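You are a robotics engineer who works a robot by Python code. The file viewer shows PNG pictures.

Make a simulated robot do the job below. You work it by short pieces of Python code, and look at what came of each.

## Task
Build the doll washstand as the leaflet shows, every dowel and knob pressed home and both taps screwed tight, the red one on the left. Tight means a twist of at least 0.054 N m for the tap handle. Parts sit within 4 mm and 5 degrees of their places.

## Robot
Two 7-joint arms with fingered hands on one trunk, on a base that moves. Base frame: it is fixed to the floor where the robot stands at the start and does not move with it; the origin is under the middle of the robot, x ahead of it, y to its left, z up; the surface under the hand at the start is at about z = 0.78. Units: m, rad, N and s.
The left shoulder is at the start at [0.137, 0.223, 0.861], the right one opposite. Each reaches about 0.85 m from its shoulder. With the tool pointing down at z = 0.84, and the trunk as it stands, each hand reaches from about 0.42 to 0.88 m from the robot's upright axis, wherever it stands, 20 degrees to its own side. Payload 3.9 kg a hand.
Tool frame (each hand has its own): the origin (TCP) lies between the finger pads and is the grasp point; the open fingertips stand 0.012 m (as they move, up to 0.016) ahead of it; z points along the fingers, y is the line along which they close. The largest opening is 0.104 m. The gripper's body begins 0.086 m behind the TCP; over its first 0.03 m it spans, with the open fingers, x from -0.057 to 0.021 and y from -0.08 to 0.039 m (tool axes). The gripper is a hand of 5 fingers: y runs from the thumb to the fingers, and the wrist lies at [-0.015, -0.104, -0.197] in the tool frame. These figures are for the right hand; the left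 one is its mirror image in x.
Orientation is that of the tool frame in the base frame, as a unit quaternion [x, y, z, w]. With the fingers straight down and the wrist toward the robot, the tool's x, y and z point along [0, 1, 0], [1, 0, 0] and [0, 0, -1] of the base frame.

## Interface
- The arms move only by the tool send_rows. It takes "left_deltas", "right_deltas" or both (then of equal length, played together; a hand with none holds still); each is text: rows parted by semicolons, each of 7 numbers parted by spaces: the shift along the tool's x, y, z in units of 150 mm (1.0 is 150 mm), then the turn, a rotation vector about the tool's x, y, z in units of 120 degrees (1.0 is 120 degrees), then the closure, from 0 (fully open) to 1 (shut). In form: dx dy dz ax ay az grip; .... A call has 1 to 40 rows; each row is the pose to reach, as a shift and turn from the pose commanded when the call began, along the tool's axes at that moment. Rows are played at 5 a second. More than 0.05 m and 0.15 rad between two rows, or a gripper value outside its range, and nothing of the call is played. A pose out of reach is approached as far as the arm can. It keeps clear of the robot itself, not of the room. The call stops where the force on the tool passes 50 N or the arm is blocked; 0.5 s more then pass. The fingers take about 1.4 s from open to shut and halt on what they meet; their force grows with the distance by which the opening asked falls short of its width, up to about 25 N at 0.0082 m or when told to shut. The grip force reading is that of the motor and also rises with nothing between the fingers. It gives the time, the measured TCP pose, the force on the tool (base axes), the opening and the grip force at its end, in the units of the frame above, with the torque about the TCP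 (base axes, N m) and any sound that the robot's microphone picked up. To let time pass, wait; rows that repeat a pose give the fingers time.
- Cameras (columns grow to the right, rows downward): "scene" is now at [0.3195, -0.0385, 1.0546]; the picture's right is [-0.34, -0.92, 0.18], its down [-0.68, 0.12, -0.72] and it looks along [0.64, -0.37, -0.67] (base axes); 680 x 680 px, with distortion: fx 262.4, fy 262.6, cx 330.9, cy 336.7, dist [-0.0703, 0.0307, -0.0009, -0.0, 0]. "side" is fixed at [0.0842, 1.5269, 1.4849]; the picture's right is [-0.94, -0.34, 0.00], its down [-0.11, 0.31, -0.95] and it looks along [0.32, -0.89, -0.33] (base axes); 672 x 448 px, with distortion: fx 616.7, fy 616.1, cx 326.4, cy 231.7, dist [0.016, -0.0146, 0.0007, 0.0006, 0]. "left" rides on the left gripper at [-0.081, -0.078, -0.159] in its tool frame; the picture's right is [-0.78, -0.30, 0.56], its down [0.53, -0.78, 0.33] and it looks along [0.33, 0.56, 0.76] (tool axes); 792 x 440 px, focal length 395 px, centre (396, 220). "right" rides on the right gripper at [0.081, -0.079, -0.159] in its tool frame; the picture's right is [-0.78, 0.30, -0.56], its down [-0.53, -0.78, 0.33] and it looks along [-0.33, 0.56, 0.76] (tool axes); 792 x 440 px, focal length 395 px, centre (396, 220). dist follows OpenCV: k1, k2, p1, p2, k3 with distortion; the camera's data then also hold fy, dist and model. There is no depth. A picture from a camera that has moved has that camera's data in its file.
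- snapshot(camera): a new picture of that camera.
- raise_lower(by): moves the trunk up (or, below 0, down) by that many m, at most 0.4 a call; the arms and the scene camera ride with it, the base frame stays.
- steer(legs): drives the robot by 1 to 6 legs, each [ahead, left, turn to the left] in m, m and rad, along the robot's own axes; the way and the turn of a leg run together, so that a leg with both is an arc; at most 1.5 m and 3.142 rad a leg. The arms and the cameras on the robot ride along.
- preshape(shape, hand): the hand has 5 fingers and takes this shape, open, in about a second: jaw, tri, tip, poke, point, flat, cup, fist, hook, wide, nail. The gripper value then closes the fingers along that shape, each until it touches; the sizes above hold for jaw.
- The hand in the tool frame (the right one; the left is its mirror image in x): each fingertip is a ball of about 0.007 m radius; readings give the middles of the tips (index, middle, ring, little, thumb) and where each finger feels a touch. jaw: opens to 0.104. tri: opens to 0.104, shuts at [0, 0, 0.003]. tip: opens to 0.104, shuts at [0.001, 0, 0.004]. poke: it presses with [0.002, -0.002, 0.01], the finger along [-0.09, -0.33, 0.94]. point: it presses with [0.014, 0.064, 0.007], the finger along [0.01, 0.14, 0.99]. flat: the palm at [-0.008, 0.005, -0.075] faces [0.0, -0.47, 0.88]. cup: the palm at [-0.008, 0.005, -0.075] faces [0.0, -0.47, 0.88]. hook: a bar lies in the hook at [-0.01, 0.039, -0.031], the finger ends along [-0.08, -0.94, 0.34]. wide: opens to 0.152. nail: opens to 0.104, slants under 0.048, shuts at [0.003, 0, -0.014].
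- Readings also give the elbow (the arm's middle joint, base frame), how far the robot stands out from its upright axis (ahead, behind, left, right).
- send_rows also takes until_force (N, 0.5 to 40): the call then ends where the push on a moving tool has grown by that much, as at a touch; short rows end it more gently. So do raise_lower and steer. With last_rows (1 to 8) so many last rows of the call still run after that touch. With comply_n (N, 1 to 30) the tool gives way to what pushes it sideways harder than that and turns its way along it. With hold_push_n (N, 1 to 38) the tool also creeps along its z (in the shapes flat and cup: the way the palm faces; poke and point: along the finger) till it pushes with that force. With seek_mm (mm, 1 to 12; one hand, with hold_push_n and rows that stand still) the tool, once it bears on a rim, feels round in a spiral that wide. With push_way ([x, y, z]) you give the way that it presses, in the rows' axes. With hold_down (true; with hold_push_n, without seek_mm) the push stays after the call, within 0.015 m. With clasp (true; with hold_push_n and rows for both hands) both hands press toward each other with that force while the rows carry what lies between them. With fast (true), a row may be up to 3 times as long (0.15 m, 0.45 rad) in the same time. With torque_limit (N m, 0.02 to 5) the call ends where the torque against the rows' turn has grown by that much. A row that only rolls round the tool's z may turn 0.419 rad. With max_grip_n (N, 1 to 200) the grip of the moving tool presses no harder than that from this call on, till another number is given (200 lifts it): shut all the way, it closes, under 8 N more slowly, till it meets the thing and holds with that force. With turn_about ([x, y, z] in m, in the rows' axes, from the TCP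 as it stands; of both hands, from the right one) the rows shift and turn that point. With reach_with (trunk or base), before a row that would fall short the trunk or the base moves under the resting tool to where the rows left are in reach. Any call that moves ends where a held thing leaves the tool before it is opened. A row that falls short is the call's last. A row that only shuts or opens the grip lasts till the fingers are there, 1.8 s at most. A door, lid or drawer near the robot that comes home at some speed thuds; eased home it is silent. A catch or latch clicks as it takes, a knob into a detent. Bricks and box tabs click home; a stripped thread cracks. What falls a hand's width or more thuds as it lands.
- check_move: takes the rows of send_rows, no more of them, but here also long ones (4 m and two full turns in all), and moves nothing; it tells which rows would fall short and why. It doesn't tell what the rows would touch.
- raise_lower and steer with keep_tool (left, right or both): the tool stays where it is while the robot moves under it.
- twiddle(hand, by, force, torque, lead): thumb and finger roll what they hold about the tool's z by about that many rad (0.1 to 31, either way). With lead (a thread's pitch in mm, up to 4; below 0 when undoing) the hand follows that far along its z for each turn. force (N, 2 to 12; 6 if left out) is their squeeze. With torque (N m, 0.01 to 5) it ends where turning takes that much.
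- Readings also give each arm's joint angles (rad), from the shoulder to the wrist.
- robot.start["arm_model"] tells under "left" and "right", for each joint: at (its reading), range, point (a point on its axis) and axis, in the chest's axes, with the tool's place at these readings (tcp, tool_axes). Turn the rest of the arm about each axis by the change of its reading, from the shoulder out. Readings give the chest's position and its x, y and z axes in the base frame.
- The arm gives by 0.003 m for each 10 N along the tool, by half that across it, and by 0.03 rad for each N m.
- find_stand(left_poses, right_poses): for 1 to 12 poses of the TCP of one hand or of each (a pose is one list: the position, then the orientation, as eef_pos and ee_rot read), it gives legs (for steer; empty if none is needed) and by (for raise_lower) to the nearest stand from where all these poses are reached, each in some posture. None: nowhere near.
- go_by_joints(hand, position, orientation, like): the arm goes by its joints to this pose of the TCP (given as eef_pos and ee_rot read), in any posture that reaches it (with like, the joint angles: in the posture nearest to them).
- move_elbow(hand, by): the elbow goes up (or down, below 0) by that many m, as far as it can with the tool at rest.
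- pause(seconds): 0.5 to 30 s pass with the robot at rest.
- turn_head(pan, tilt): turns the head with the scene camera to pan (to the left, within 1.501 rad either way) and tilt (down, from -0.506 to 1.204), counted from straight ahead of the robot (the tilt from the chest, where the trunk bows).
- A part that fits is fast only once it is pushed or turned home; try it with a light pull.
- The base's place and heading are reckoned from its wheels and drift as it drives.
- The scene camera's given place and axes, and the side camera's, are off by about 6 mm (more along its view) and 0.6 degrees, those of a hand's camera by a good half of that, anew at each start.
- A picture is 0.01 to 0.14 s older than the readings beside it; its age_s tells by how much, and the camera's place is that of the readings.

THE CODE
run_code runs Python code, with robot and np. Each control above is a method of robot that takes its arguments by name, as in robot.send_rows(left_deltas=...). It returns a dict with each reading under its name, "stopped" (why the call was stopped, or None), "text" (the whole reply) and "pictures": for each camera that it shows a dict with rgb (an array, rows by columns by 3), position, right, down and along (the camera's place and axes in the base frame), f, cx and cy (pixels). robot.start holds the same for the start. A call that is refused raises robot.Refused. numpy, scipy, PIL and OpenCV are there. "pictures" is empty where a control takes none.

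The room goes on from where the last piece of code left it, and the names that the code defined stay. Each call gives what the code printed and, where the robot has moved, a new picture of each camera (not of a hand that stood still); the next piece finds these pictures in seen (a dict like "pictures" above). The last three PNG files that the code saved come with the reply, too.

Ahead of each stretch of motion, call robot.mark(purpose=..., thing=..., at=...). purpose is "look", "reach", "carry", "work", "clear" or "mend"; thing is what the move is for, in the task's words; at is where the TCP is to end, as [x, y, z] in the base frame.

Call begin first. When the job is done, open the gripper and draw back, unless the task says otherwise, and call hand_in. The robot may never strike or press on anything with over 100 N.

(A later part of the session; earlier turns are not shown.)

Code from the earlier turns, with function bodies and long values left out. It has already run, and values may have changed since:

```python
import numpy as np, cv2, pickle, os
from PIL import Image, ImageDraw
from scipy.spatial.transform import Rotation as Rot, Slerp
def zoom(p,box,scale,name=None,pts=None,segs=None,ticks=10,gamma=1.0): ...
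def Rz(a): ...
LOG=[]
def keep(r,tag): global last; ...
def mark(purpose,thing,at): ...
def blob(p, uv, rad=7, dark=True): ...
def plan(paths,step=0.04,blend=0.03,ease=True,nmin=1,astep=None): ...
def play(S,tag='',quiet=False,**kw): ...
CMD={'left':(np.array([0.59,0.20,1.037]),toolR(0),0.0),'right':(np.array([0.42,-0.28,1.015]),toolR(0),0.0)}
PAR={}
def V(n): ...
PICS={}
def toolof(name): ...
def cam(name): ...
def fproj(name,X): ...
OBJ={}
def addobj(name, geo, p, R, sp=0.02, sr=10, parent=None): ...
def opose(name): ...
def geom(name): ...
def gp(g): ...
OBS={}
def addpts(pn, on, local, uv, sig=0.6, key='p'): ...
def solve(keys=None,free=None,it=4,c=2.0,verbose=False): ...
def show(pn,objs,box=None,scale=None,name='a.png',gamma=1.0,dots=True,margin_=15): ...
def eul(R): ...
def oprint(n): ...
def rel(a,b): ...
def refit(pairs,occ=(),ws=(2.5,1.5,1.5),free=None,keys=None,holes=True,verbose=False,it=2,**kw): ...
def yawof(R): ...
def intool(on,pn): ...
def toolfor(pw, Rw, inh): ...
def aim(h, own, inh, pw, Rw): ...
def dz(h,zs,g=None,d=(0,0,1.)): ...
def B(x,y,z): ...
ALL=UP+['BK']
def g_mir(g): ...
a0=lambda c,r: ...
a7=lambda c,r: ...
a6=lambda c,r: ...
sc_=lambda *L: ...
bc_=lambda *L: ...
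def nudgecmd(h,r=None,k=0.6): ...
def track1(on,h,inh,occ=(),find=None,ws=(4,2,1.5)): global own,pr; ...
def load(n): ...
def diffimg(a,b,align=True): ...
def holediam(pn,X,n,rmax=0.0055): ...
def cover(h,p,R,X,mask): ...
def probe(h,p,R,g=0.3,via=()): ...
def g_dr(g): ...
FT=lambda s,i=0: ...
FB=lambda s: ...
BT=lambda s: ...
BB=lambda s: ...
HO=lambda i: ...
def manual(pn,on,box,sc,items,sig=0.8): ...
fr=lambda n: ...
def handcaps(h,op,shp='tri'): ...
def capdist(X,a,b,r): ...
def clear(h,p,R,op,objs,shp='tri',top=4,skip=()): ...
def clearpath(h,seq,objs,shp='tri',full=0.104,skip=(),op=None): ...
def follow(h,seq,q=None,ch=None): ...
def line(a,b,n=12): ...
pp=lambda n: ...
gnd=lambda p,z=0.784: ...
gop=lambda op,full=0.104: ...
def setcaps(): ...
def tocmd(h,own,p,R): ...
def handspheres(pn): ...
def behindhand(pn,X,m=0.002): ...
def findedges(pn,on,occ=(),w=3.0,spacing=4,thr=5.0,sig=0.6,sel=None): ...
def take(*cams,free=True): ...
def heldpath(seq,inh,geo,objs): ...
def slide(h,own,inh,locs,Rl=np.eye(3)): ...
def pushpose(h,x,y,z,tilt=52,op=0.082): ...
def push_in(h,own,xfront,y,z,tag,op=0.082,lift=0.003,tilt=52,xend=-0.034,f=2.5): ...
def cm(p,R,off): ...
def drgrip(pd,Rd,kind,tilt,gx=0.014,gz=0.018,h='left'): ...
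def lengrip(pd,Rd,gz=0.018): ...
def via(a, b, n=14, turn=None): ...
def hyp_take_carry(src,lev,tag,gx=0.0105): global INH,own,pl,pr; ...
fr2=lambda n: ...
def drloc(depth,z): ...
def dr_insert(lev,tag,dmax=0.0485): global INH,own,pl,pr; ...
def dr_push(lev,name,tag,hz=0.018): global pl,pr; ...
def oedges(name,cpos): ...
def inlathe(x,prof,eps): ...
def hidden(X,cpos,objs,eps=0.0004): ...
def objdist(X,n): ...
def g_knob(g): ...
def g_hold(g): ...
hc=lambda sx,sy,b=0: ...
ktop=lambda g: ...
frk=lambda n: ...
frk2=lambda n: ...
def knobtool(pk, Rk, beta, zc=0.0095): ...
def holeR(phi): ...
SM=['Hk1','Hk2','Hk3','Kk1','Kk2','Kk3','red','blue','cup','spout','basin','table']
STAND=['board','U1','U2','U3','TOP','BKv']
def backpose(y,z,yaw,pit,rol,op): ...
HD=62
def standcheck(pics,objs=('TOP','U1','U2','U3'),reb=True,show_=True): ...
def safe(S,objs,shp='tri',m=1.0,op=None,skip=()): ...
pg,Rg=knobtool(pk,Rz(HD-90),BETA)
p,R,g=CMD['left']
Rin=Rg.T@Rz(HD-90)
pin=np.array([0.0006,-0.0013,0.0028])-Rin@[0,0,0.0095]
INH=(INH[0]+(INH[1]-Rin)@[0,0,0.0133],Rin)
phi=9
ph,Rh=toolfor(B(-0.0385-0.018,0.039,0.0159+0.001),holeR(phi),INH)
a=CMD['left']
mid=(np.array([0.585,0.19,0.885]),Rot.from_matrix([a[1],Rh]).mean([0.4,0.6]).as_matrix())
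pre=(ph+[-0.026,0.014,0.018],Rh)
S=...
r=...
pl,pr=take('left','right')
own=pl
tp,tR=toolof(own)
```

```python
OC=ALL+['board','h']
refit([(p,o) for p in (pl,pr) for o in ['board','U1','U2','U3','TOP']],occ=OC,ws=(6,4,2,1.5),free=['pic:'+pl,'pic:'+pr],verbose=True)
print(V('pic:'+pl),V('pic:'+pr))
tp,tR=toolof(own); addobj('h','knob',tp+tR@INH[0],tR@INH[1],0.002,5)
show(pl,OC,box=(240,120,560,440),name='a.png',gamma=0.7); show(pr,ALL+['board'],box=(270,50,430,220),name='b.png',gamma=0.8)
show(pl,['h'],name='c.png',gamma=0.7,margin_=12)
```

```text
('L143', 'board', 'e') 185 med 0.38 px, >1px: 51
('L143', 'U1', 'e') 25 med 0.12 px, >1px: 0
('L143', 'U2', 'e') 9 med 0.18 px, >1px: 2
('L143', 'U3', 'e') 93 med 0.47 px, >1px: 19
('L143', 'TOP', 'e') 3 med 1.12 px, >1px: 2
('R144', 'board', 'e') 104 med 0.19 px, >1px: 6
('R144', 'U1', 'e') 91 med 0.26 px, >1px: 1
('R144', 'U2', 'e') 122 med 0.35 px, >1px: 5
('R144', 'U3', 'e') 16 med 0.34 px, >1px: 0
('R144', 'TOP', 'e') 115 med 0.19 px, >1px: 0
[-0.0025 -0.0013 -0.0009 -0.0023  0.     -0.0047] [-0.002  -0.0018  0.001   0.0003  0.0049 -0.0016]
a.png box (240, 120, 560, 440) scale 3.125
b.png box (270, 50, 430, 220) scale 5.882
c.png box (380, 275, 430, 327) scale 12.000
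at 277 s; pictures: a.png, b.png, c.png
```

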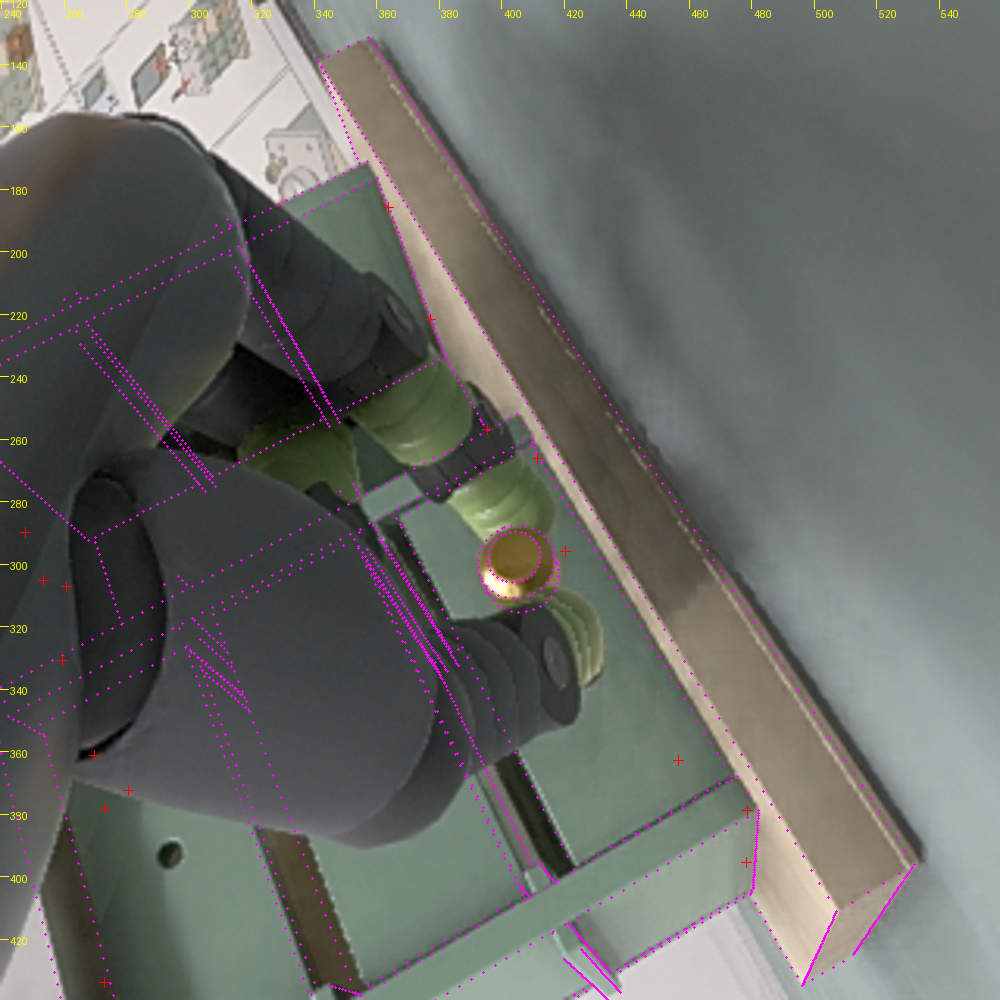

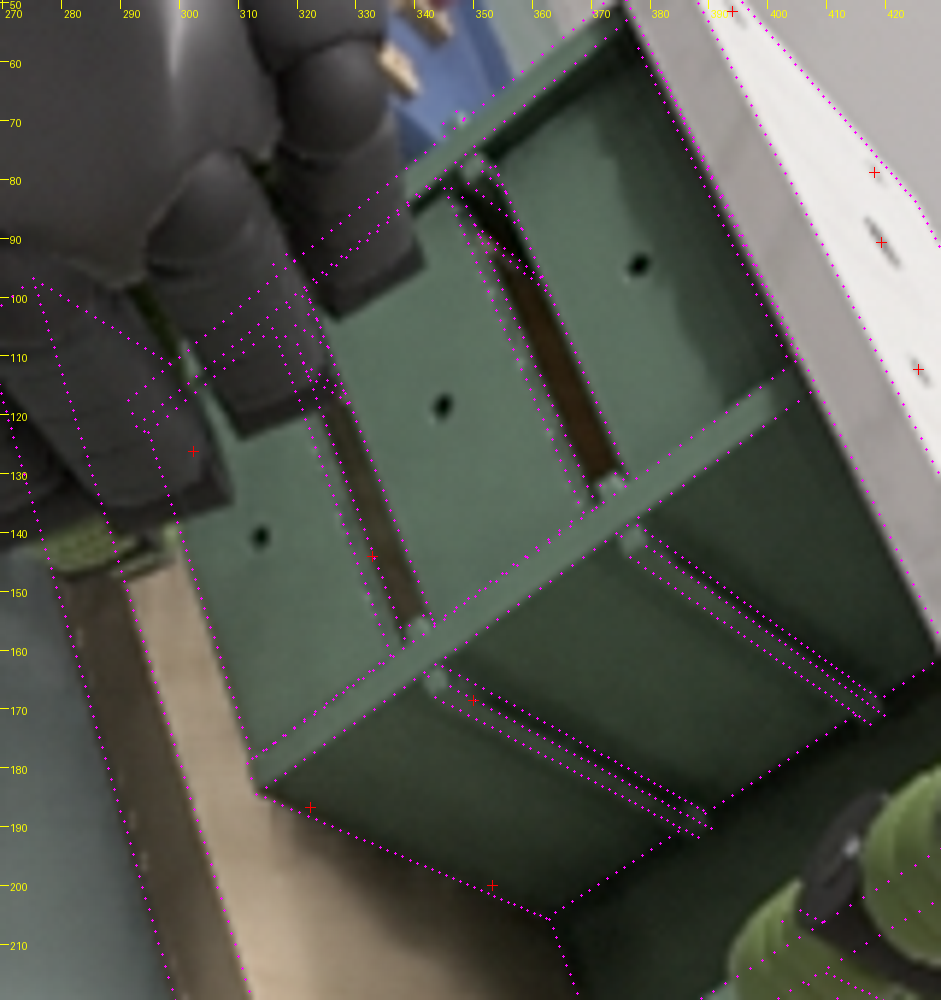

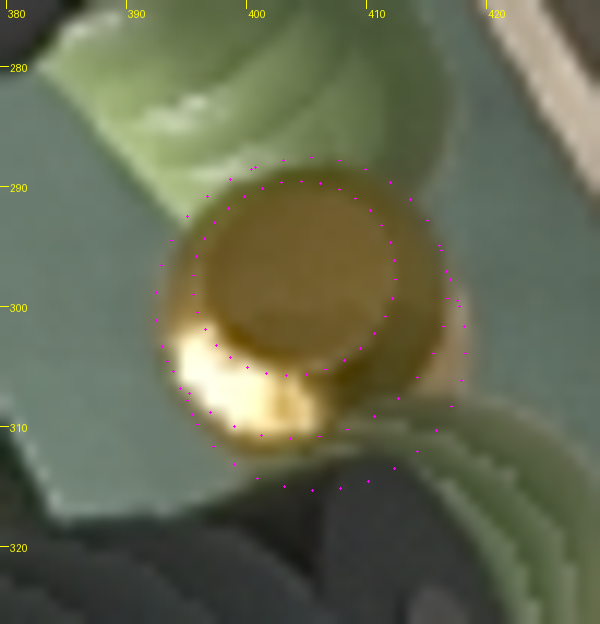

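```python
HOLE=lambda g:(0,0,g['hz'])
def drfit(pics,hints,occ=None):
    for n in ('D1','D2','D3'):
        for k in [k for k in OBS if k[1]==n]: del OBS[k]
        p_,R_=rel(n,'board'); addobj(n,'dr',p_,Rz(yawof(R_)),[0.002,0.001,0.0007],[0.3,0.3,0.7],parent='board')
        for pn in pics:
            if (pn,n) in hints:
                b=blob(cam(pn),hints[pn,n][:2],hints[pn,n][2]); addpts(pn,n,lambda g:[HOLE(g)],[b],0.25)
    prs=[(p,n) for p in pics for n in ('D1','D2','D3')]
    solve([k for k in OBS if (k[0],k[1]) in prs],free=['obj:D1','obj:D2','obj:D3'])
    refit(prs,occ=occ or OC,ws=(2,1.5),free=['obj:D1','obj:D2','obj:D3'],verbose=True,sel=lambda x:x[:,0]<0.001)
    for n in ('D1','D2','D3'): p_,R_=rel(n,'board'); print(n,np.round(p_*1000,2),eul(R_),'hole',np.round((p_+R_@[0,0,0.01486])*1000,2))
drfit((pl,pr),{(pr,'D1'):(313.8,140.6,4.5),(pr,'D2'):(344.8,118.4,4.5),(pr,'D3'):(378,94.5,4.5),(pl,'D3'):(294,393,7)})
for k in [k for k in OBS if k[1]=='h']: del OBS[k]
print(OBJ['h'])
show(pl,['D1','D2','D3','U3','U2'],box=(260,230,500,440),name='a.png',gamma=0.7)
im=zoom(cam(pl),(385,282,425,320),24,'b.png',gamma=0.7,ticks=5)
```

```text
('R144', 'D1', 'p') 2 med 0.26 px, >1px: 0
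('R144', 'D2', 'p') 2 med 0.16 px, >1px: 0
('L143', 'D3', 'p') 2 med 0.23 px, >1px: 0
('R144', 'D3', 'p') 2 med 0.29 px, >1px: 0
('L143', 'D1', 'e') 51 med 0.38 px, >1px: 6
('L143', 'D2', 'e') 19 med 0.20 px, >1px: 1
('L143', 'D3', 'e') 1 med 1.44 px, >1px: 1
('R144', 'D1', 'e') 24 med 0.69 px, >1px: 4
('R144', 'D2', 'e') 21 med 0.31 px, >1px: 2
('R144', 'D3', 'e') 34 med 0.79 px, >1px: 15
D1 [-38.53  39.69   0.17] [-0.33  0.18 -0.55] hole [-38.48  39.77  15.03]
D2 [-37.31  38.65  38.76] [-0.27  0.13  0.51] hole [-37.28  38.72  53.62]
D3 [-34.71  39.14  77.15] [-0.02  0.31 -0.27] hole [-34.63  39.14  92.01]
{'geo': 'knob', 'p': array([0.5467, 0.0236, 0.8098]), 'R': array([[-0.0072,  0.0467, -0.9989],
       [ 0.1549, -0.9868, -0.0472],
       [-0.9879, -0.1551, -0.0001]]), 'parent': None}
a.png box (260, 230, 500, 440) scale 4.762
at 277 s; pictures: a.png, b.png
```

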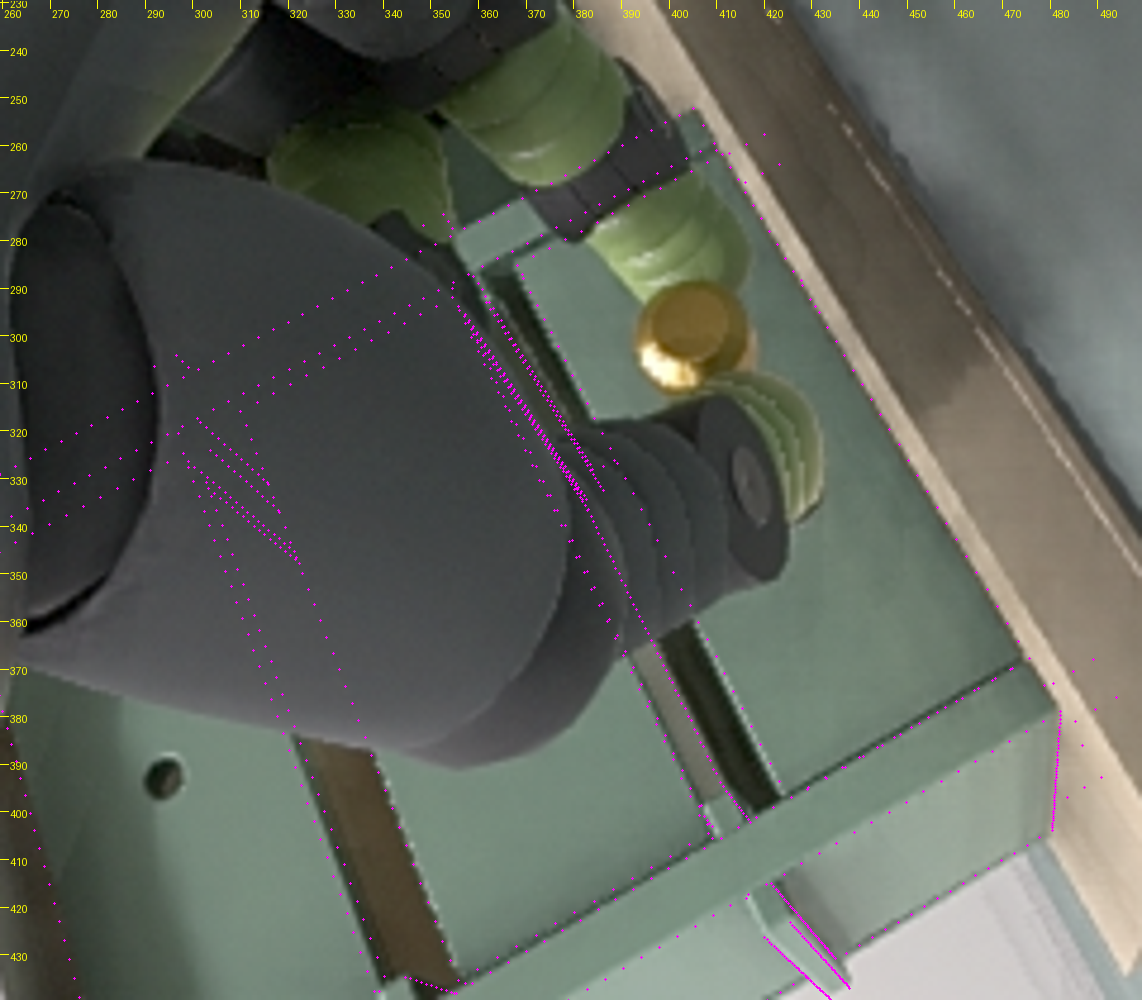

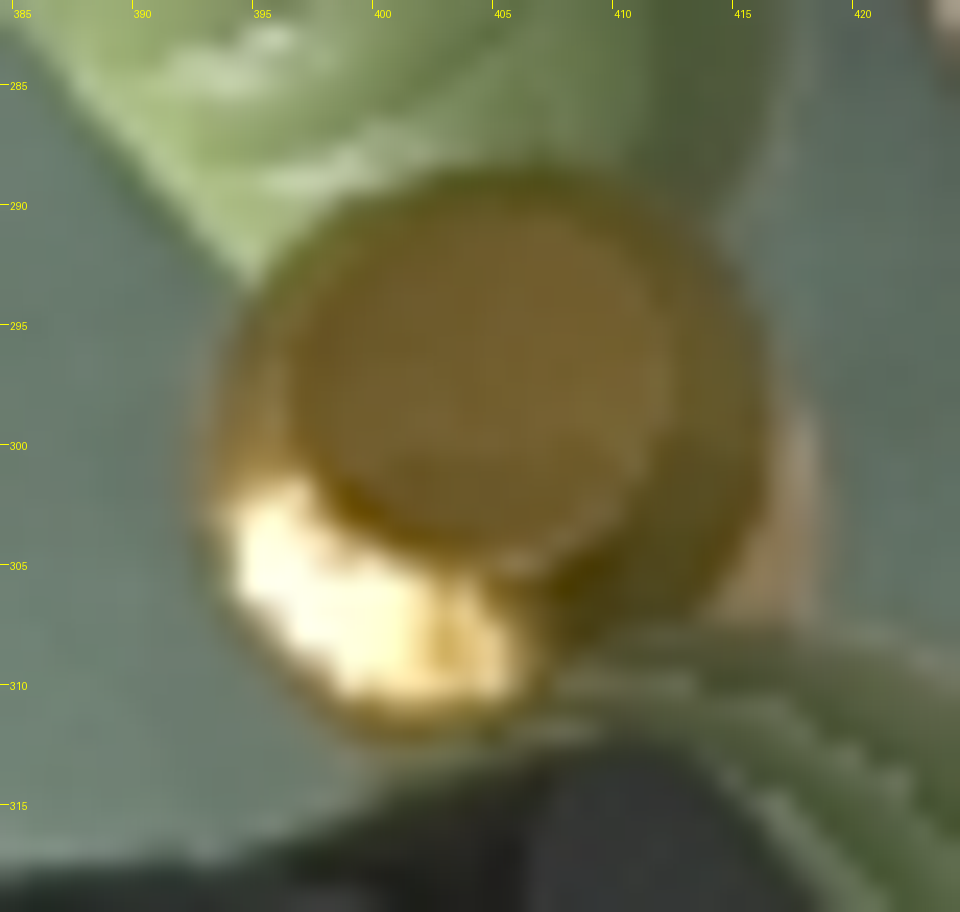

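```python
def fitknob(pn,inh,top=None,sr=4):
    for k in [k for k in OBS if k[1]=='h']: del OBS[k]
    tp,tR=toolof(pn); addobj('h','knob',tp+tR@inh[0],tR@inh[1],[0.0004,0.002,0.002],[0.01,sr,sr])
    if top is not None: addpts(pn,'h',lambda g:[ktop(g)],[top],0.3); solve([(pn,'h','p')],free=['obj:h'])
    hs=PICS[pn].pop('hands'); f=np.array(last['left_fingertips']); c=cam(pn); th=fproj(pn,tp+tR@f[4]); p,R=opose('h')
    def sel(x):
        uv=fproj(pn,x@R.T+p); return (np.linalg.norm(uv-th,axis=1)>18.5)&(x[:,2]>0.004)
    refit([(pn,'h')],occ=['h'],ws=(1.5,1.2,1.0),free=['obj:h'],spacing=1.5,sel=sel,verbose=True,thr=4)
    PICS[pn]['hands']=hs; oprint('h'); p,R=rel('h','board'); print('peg tip',np.round((p+R@[0,0,-0.005])*1000,2),'axis',np.round(-R[:,2],3))
    return intool('h',pn)
I2=fitknob(pl,INH,(404.4,297.7)); print(I2[0]*1000,eul(Rin.T@I2[1]))
im=show(pl,['h'],box=(385,282,425,320),scale=24,name='b.png',gamma=0.7)
d=ImageDraw.Draw(im)
for q in OBS[(pl,'h','e')]['x']: x,y=(q-[385,282]+0.5)*24; d.ellipse([x-3,y-3,x+3,y+3],fill=(0,255,255))
im.save('b.png')
```

```text
('L143', 'h', 'p') 2 med 0.05 px, >1px: 0
('L143', 'h', 'e') 44 med 0.26 px, >1px: 0
h [546.8  23.8 809.3] rpy [-80.13  80.86 103.31] sd [0.39 0.48 0.34] [0.01 1.58 2.  ]
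peg tip [-55.91  38.31  15.91] axis [ 1.     0.008 -0.027]
[ 3.0376 -0.1315 11.919 ] [-0.6  -1.68 -0.07]
b.png box (385, 282, 425, 320) scale 24.000
at 277 s; pictures: b.png
```

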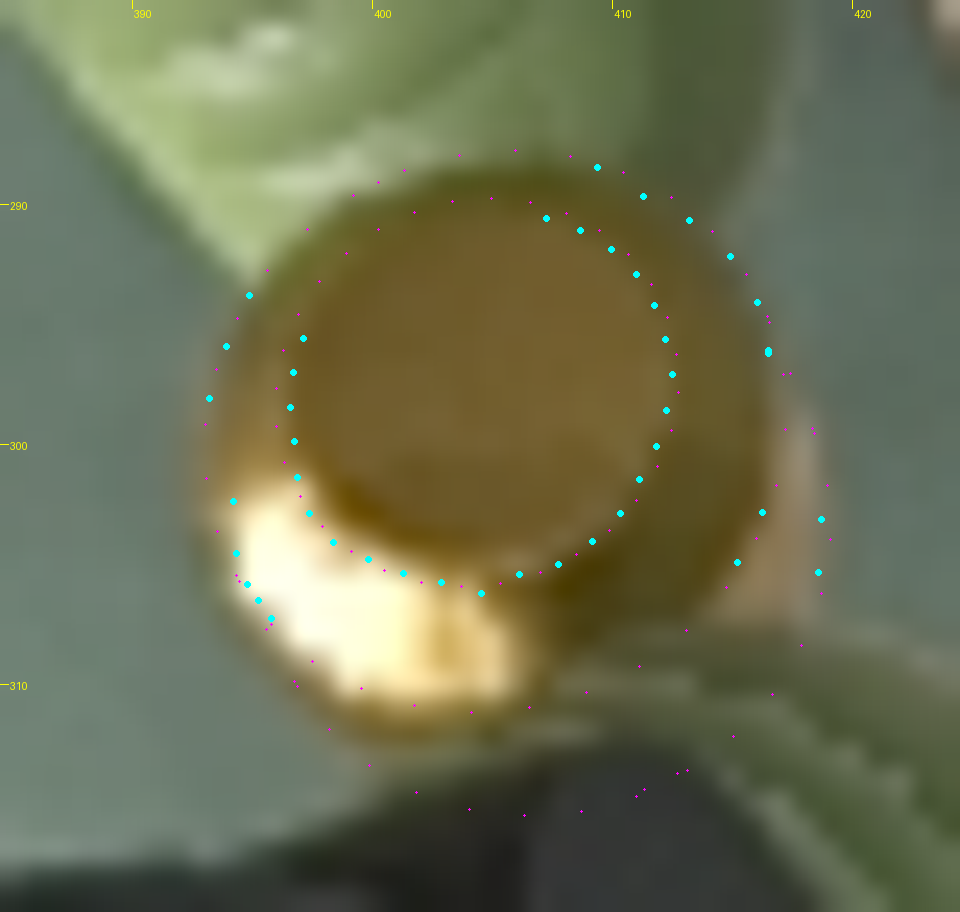

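```python
INH=((I2[0]+INH[0])/2+0.5*(I2[0]-INH[0]),I2[1])
def kpose(x,y,z,R):  # knob shoulder so that the peg tip is at board (x,y,z)
    return B(x,y,z)+R[:,2]*0.005,R
Rk=opose('h')[1]; Rk=Rot.from_matrix([Rk,holeR(phi)]).mean([0.5,0.5]).as_matrix()
HY,HZ=0.0396,0.0151
seq=[(*aim('left',own,INH,*kpose(x,HY,HZ,Rk)),1.0) for x in (-0.052,-0.048,-0.045,-0.0428)]
mark('carry','knob',seq[-1][0]); r=play({'left':seq},'k1 near',until_force=3)
def kview(top=None,objs=('board','U1','U2','U3','D1','D2','D3'),right=True):
    global pl,pr,own
    pv=V('pic:'+own).copy(); pl=own=take('left'); PAR['pic:'+pl]['v'][:]=pv; PAR['pic:'+pl]['m'][:]=pv
    tp,tR=toolof(own); addobj('h','knob',tp+tR@INH[0],tR@INH[1],0.002,5)
    for k in [k for k in OBS if k[1]=='h']: del OBS[k]
    refit([(pl,o) for o in objs],occ=OC,ws=(3,2,1.5),free=['pic:'+pl]); print(V('pic:'+pl))
    tp,tR=toolof(own); I=fitknob(pl,INH,top,sr=2); print(I[0]*1000,eul(Rin.T@I[1]))
    show(pl,['h','D1','D2','D3','U3','U2','board'],box=(280,220,500,440),name='a.png',gamma=0.7)
    if right: pr=take('right'); zoom(cam(pr),(270,60,410,190),7,'b.png',gamma=0.7)
    return I
I2=kview()
```

```text
t=278.5 stopped=None
  left [0.5493 0.0247 0.8133] yaw -87.05 z [ 0.8992  0.1132 -0.4227] F [-0.8 -0.4 -0.2] M [0.03 0.   0.01] open 0.0083 gf 3.5 
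     q [1.328, 0.635, -1.576, 2.039, 0.133, -0.874, -0.159] elb [0.304 0.396 0.958]
  | left_touch: [[0.0004, 0.0048, 0.0031], -, -, -, [-0.0008, -0.0062, 0.002]]
  | left joints allow a turn about the tool's z of: [2.967, -2.443]
  meas-cmd left [-1.  -1.3  1.2] [-0.06  0.09 -0.06]
[-0.003  -0.0012 -0.0006 -0.0019 -0.0006 -0.0063]
('L145', 'h', 'e') 45 med 0.22 px, >1px: 0
h [559.8  25.7 809.5] rpy [-85.19  81.03  98.32] sd [0.39 0.37 0.29] [0.01 1.37 1.45]
peg tip [-42.84  39.43  16.12] axis [ 1.     0.008 -0.013]
[ 3.1078 -0.1684 12.0313] [-0.8  -1.63 -0.06]
a.png box (280, 220, 500, 440) scale 4.545
at 279 s; pictures: scene, left, side, a.png, b.png
```

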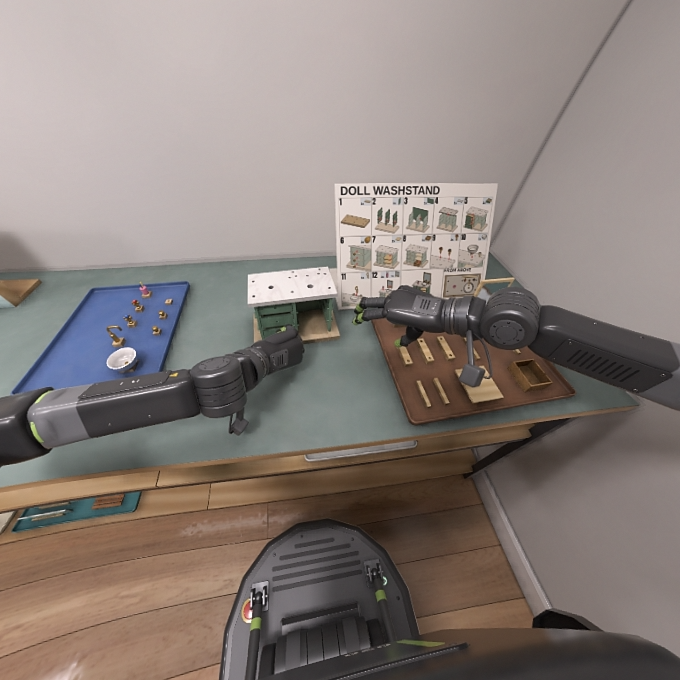

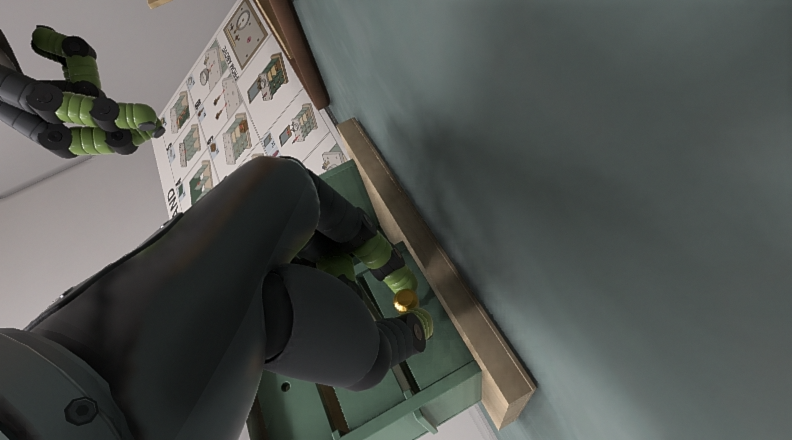

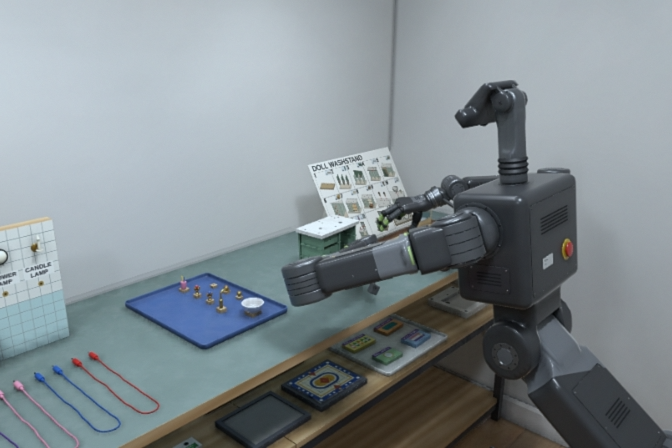

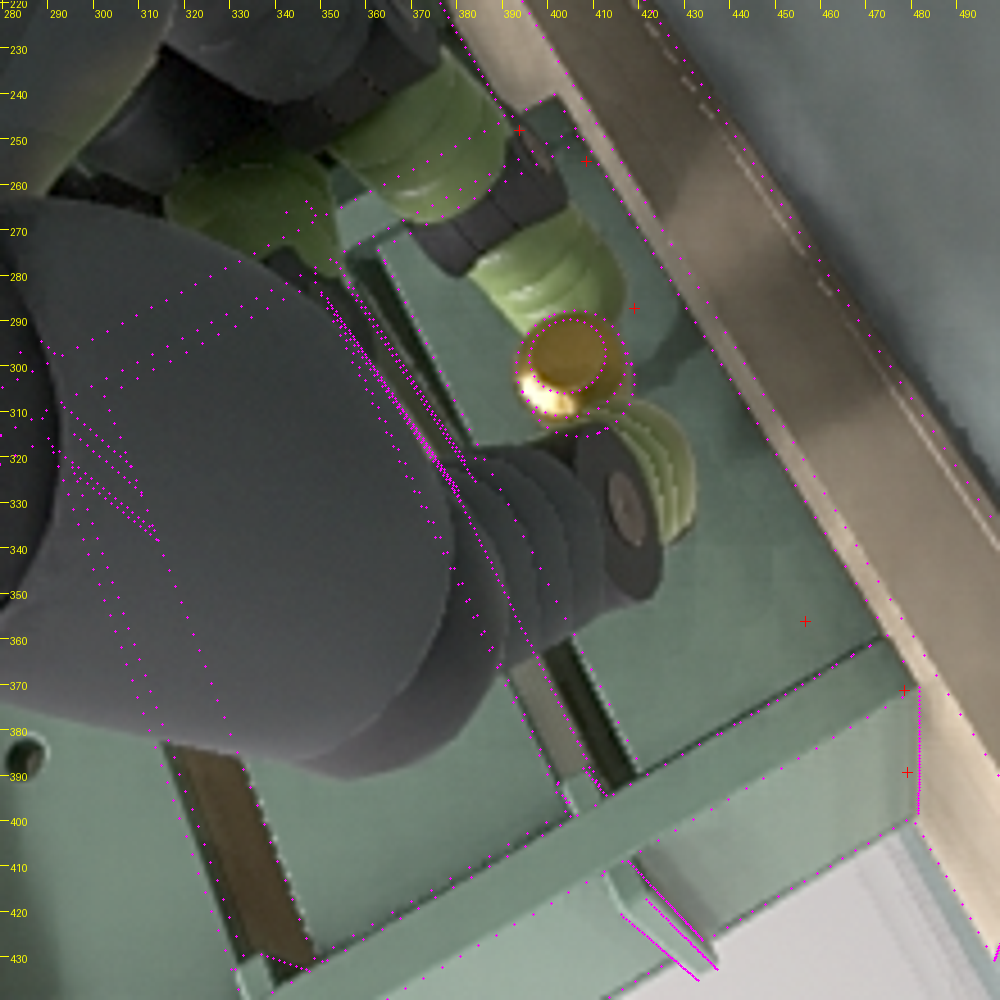

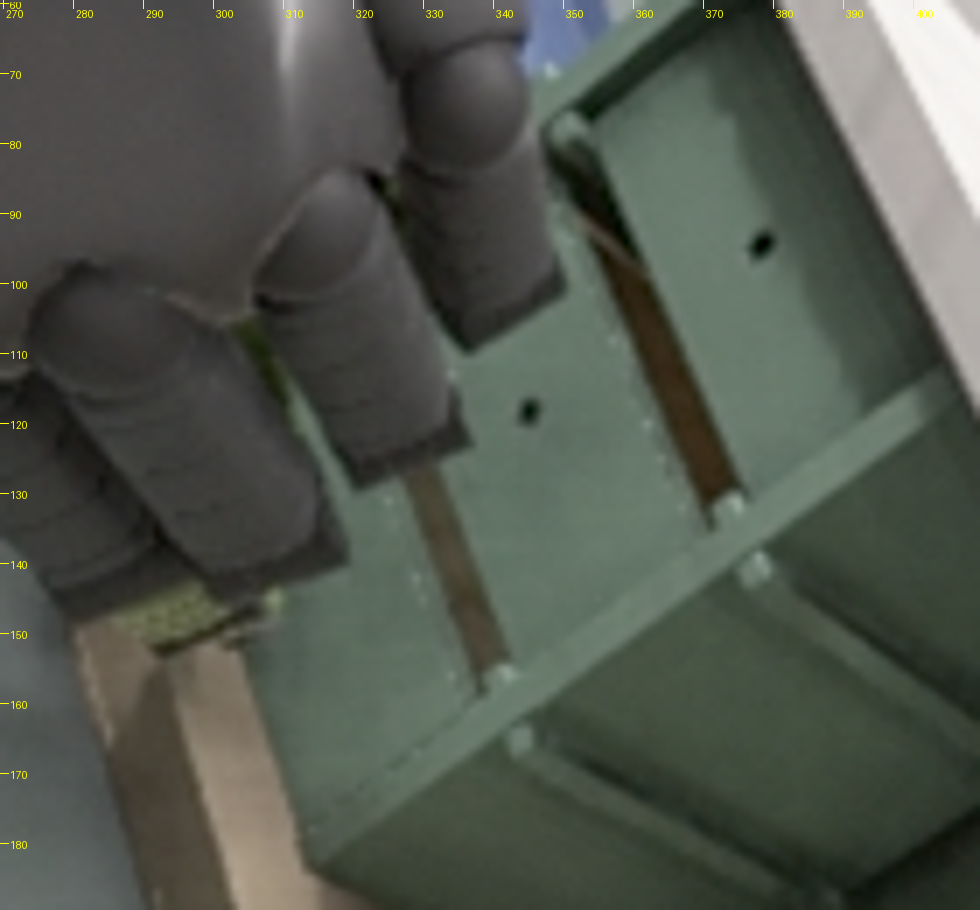

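```python
INH=I2; Rk=opose('h')[1]
seq=[(*aim('left',own,INH,*kpose(x,HY,HZ-0.0001,Rk)),1.0) for x in (-0.0415,-0.040,-0.0385,-0.037,-0.0355,-0.034,-0.0325,-0.031)]
mark('work','knob',seq[-3][0]); r=play({'left':seq},'k1 in',until_force=4); print(r['left_fingertips'])
I2=kview(right=False)
```

```text
t=280.7 stopped=stopped in row 8 (left hand): the force on the tool changed by as much as was asked; the commanded pose now lies on the row's line, as far along as the tool got
  left [0.5579 0.0255 0.8123] yaw -87.05 z [ 0.8992  0.1132 -0.4227] F [-1.2 -0.4 -1. ] M [-0.01 -0.   -0.01] open 0.0061 gf 5.4 
     q [1.332, 0.63, -1.574, 2.009, 0.143, -0.852, -0.166] elb [0.307 0.397 0.955]
  | left_touch: [[0.0009, 0.0065, 0.0046], -, -, -, [0.001, -0.0067, 0.003]]
  | left joints allow a turn about the tool's z of: [2.967, -2.443]
  | stopped in row 8 (left hand): the force on the tool changed by as much as was asked; the commanded pose now lies on the row's line, as far along as the tool got
  meas-cmd left [0. 0. 0.] [0. 0. 0.]
[[-0.001, 0.0103, 0.0052], [0.0083, -0.0028, -0.0569], [0.0249, -0.0047, -0.0641], [0.0369, -0.0059, -0.0685], [-0.0002, -0.0124, 0.0027]]
[-0.0022 -0.0015 -0.0013 -0.0025 -0.0016 -0.0057]
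('L147', 'h', 'e') 43 med 0.26 px, >1px: 0
h [567.7  25.8 808.5] rpy [-82.2   81.03 101.82] sd [0.39 0.36 0.29] [0.01 1.38 1.43]
peg tip [-34.99  39.16  15.11] axis [ 1.     0.017 -0.021]
[ 3.3122 -0.3249 12.0888] [-1.26 -2.18 -0.07]
a.png box (280, 220, 500, 440) scale 4.545
at 281 s; pictures: scene, left, side, a.png
```

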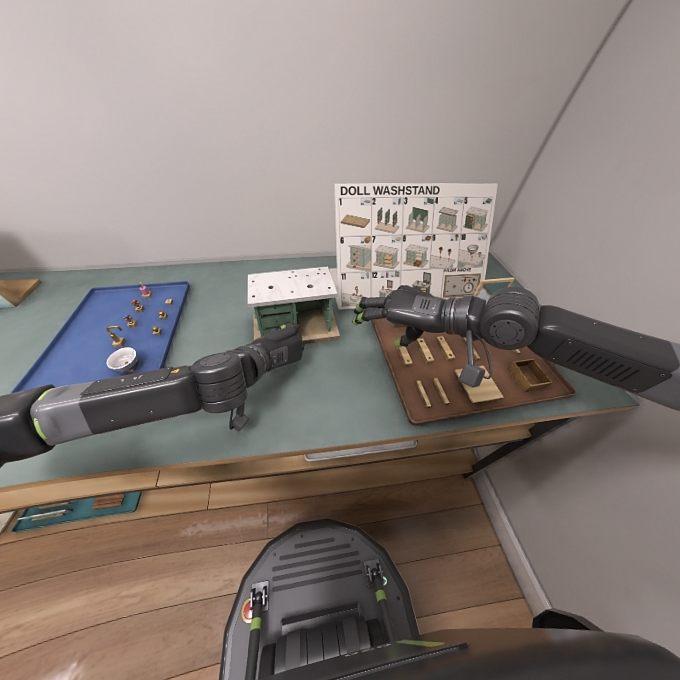

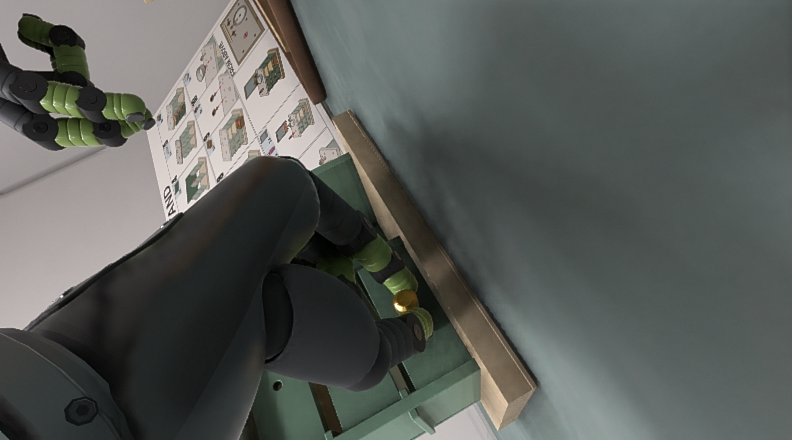

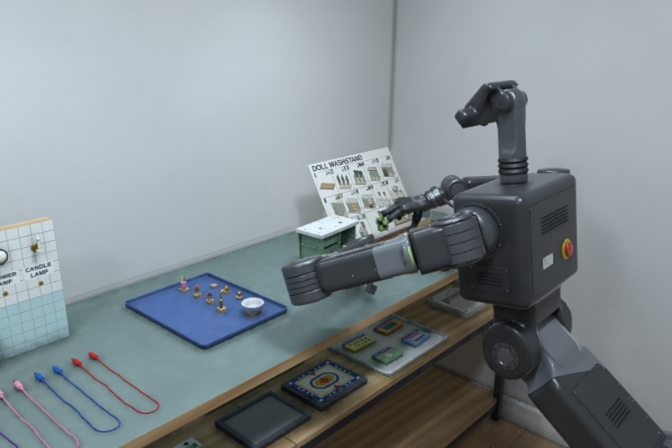

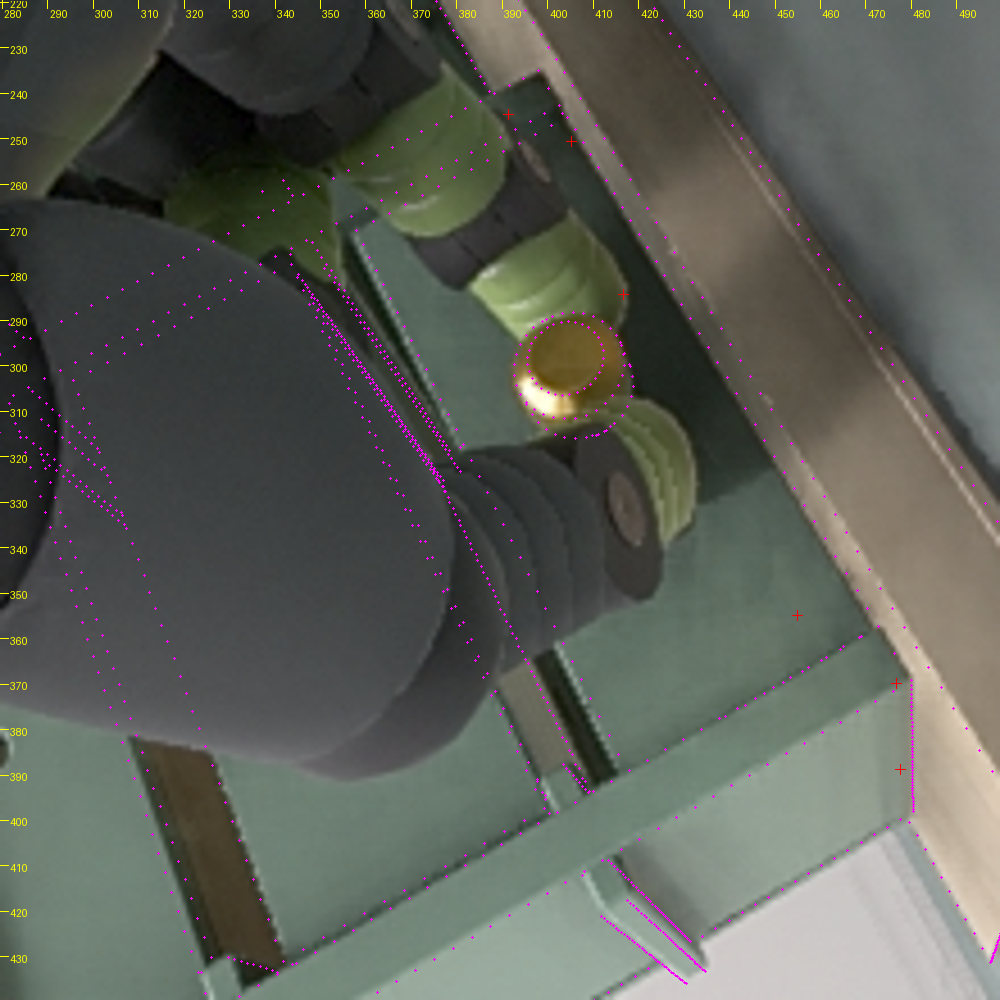

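```python
ax=opose('board')[1][:,0]
r=play(dz('left',[0.0003,0.001,0.002,0.003,0.004,0.005,0.006,0.007,0.008],d=ax),'k1 press',until_force=7.5,max_grip_n=14); print(r['left_fingertips'])
I2=kview(right=True)
```

```text
t=282.8 stopped=stopped in row 8 (left hand): the force on the tool changed by as much as was asked; the commanded pose now lies on the row's line, as far along as the tool got
  left [0.5579 0.0263 0.8129] yaw -87.05 z [ 0.8992  0.1132 -0.4227] F [-3.6 -0.3  0.6] M [-0.01  0.01 -0.02] open 0.0078 gf 13.6 
     q [1.333, 0.628, -1.573, 2.005, 0.148, -0.848, -0.169] elb [0.31  0.396 0.956]
  | left_touch: [[0.0004, 0.0049, 0.0036], -, -, -, [0.0014, -0.0065, 0.0031]]
  | left joints allow a turn about the tool's z of: [2.967, -2.443]
  | stopped in row 8 (left hand): the force on the tool changed by as much as was asked; the commanded pose now lies on the row's line, as far along as the tool got
  meas-cmd left [0. 0. 0.] [0. 0. 0.]
[[-0.0018, 0.0081, 0.0041], [0.0074, -0.0024, -0.0572], [0.0262, -0.0041, -0.065], [0.0372, -0.0056, -0.0706], [-0.001, -0.0108, 0.0016]]
[-0.0018 -0.002  -0.0009 -0.0024 -0.0029 -0.004 ]
('L148', 'h', 'e') 19 med 0.36 px, >1px: 0
h [568.4  25.9 808.5] rpy [-91.01  81.18  91.62] sd [0.4  0.46 0.37] [0.01 1.71 1.89]
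peg tip [-34.27  39.1   15.26] axis [ 1.    -0.009  0.003]
[ 2.9198 -0.5239 12.1344] [ 0.07 -0.61 -0.02]
a.png box (280, 220, 500, 440) scale 4.545
at 283 s; pictures: scene, side, a.png, b.png
```

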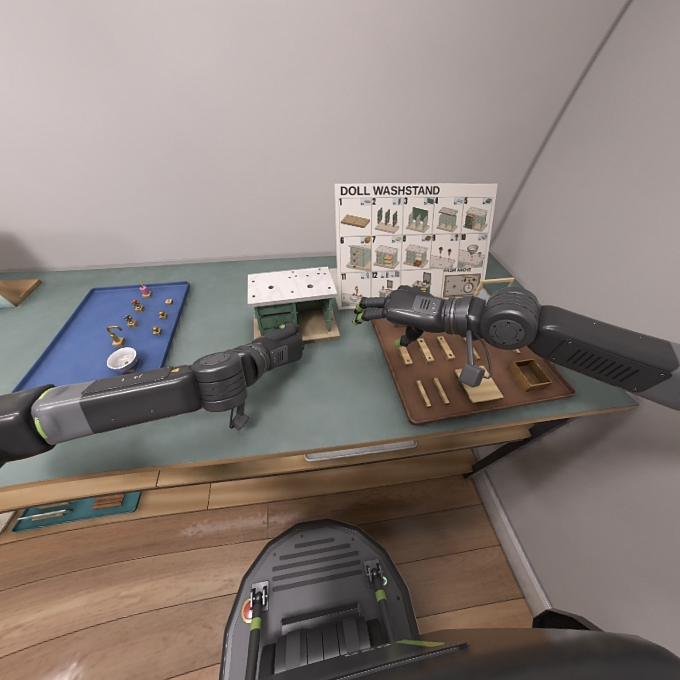

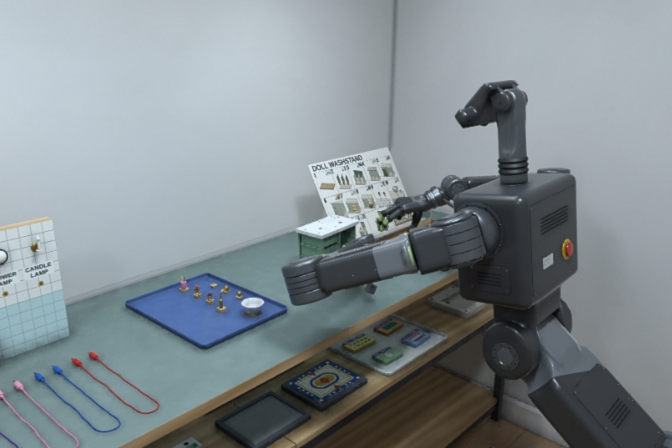

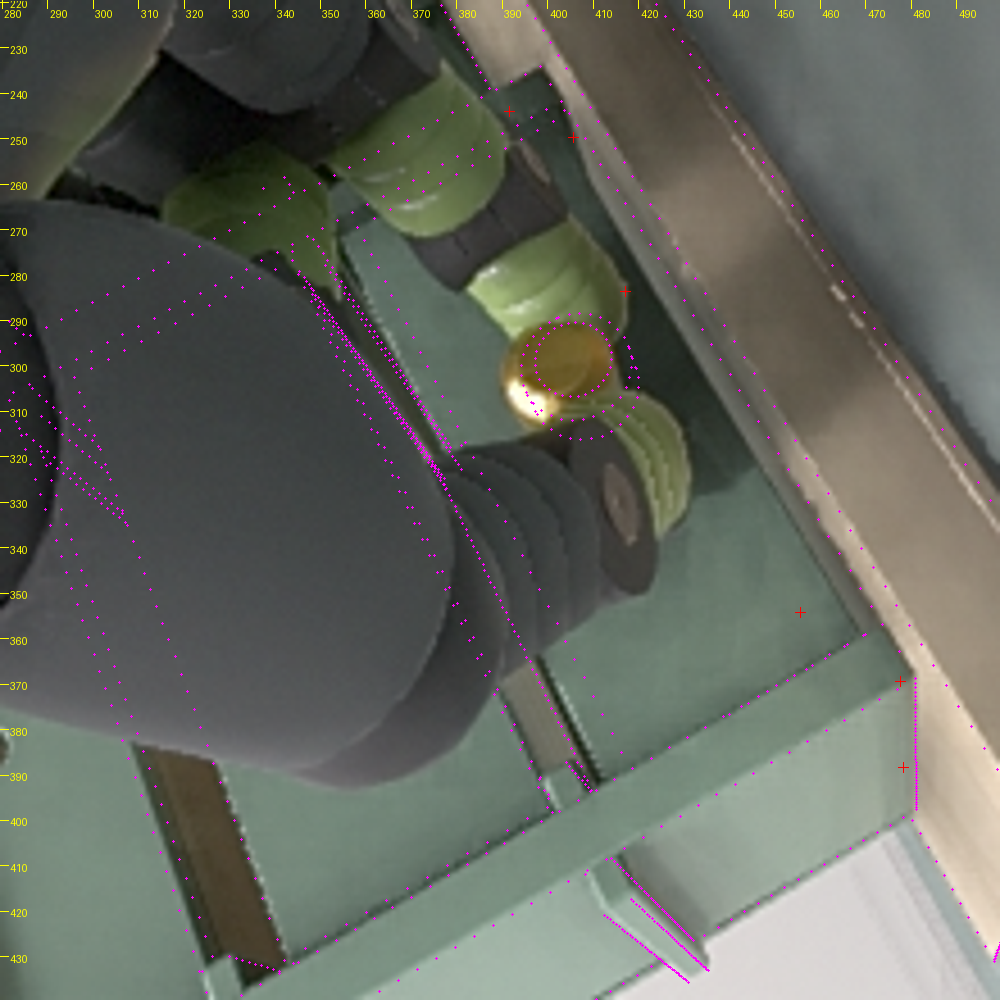

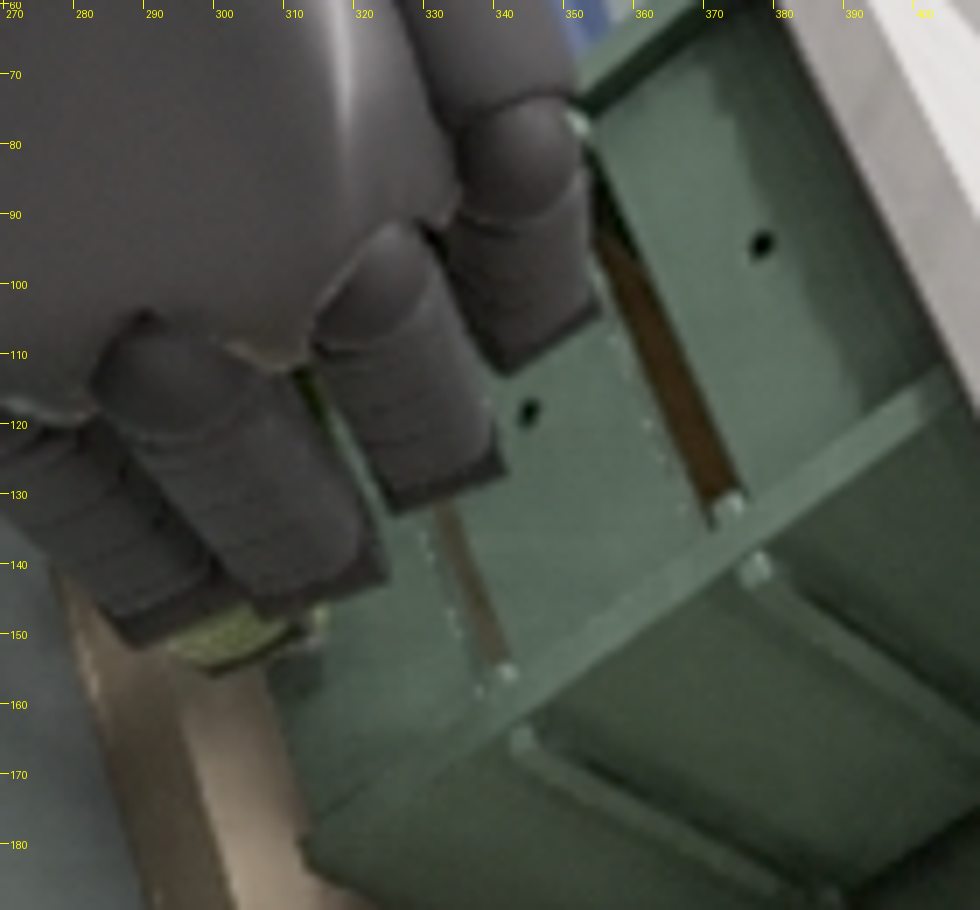

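```python
for e in LOG:
    rr=e[1] if isinstance(e,(tuple,list)) else e
    t=rr['text']
    s=[l for l in t.split('\n') if 'sound' in l.lower() or 'heard' in l.lower()]
    if s: print(e[0] if isinstance(e,(tuple,list)) else rr.get('tag'),rr['clock'],s,rr['stopped'] and rr['stopped'][:20])
print(STAND); print(rel('BK','board')[0]*1000,eul(rel('BK','board')[1])); print(rel('BKv','board')[0]*1000,eul(rel('BKv','board')[1])); print(gp('back'),geom('BK')['boxes'])
pb_,Rb2=backpose(0.025,0.094,10,-25,10,0.08); print(pb_,Rb2[:,2]); print(clear('right',pb_,Rb2,0.08,STAND,'tri',6)); print(probe('right',pb_,Rb2,via=[(pb_+[0,0,0.06],Rb2)]))
```

```text
u1_press 53.9 ['heard: snap'] None
u2_press 73.8 ['heard: snap'] stopped in row 10 (r
u3_press 91.9 ['heard: snap'] stopped in row 11 (r
bk_press 112.6 ['heard: snap'] stopped in row 12 (r
top_carry 132.7 ['heard: thud'] stopped in row 9 (ri
['board', 'U1', 'U2', 'U3', 'TOP', 'BKv']
[44.018   0.0375  0.3273] [ 0.02  2.32 -0.02]
[44.   0.   0.3] [0. 0. 0.]
{'w': 161.47, 't': 6.0, 'h': 109.35, 'a': 50.0, 'dl': 10.0, 'rd': 2.5} [((np.float64(-0.003), np.float64(-0.08073463329887373), 0), (np.float64(0.003), np.float64(0.08073463329887373), np.float64(0.10934993294467582)))]
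[ 0.6233 -0.0005  0.9095] [-0.4451  0.0749 -0.8924]
[(-0.7, 'BKv', 'i1'), (4.3, 'TOP', 'i2'), (8.2, 'U2', 'thumb'), (44.6, 'U3', 'i1'), (45.7, 'U1', 'l3'), (84.1, 'board', 'm1')]
every row is in reach
at 283 s; pictures: scene, side
```

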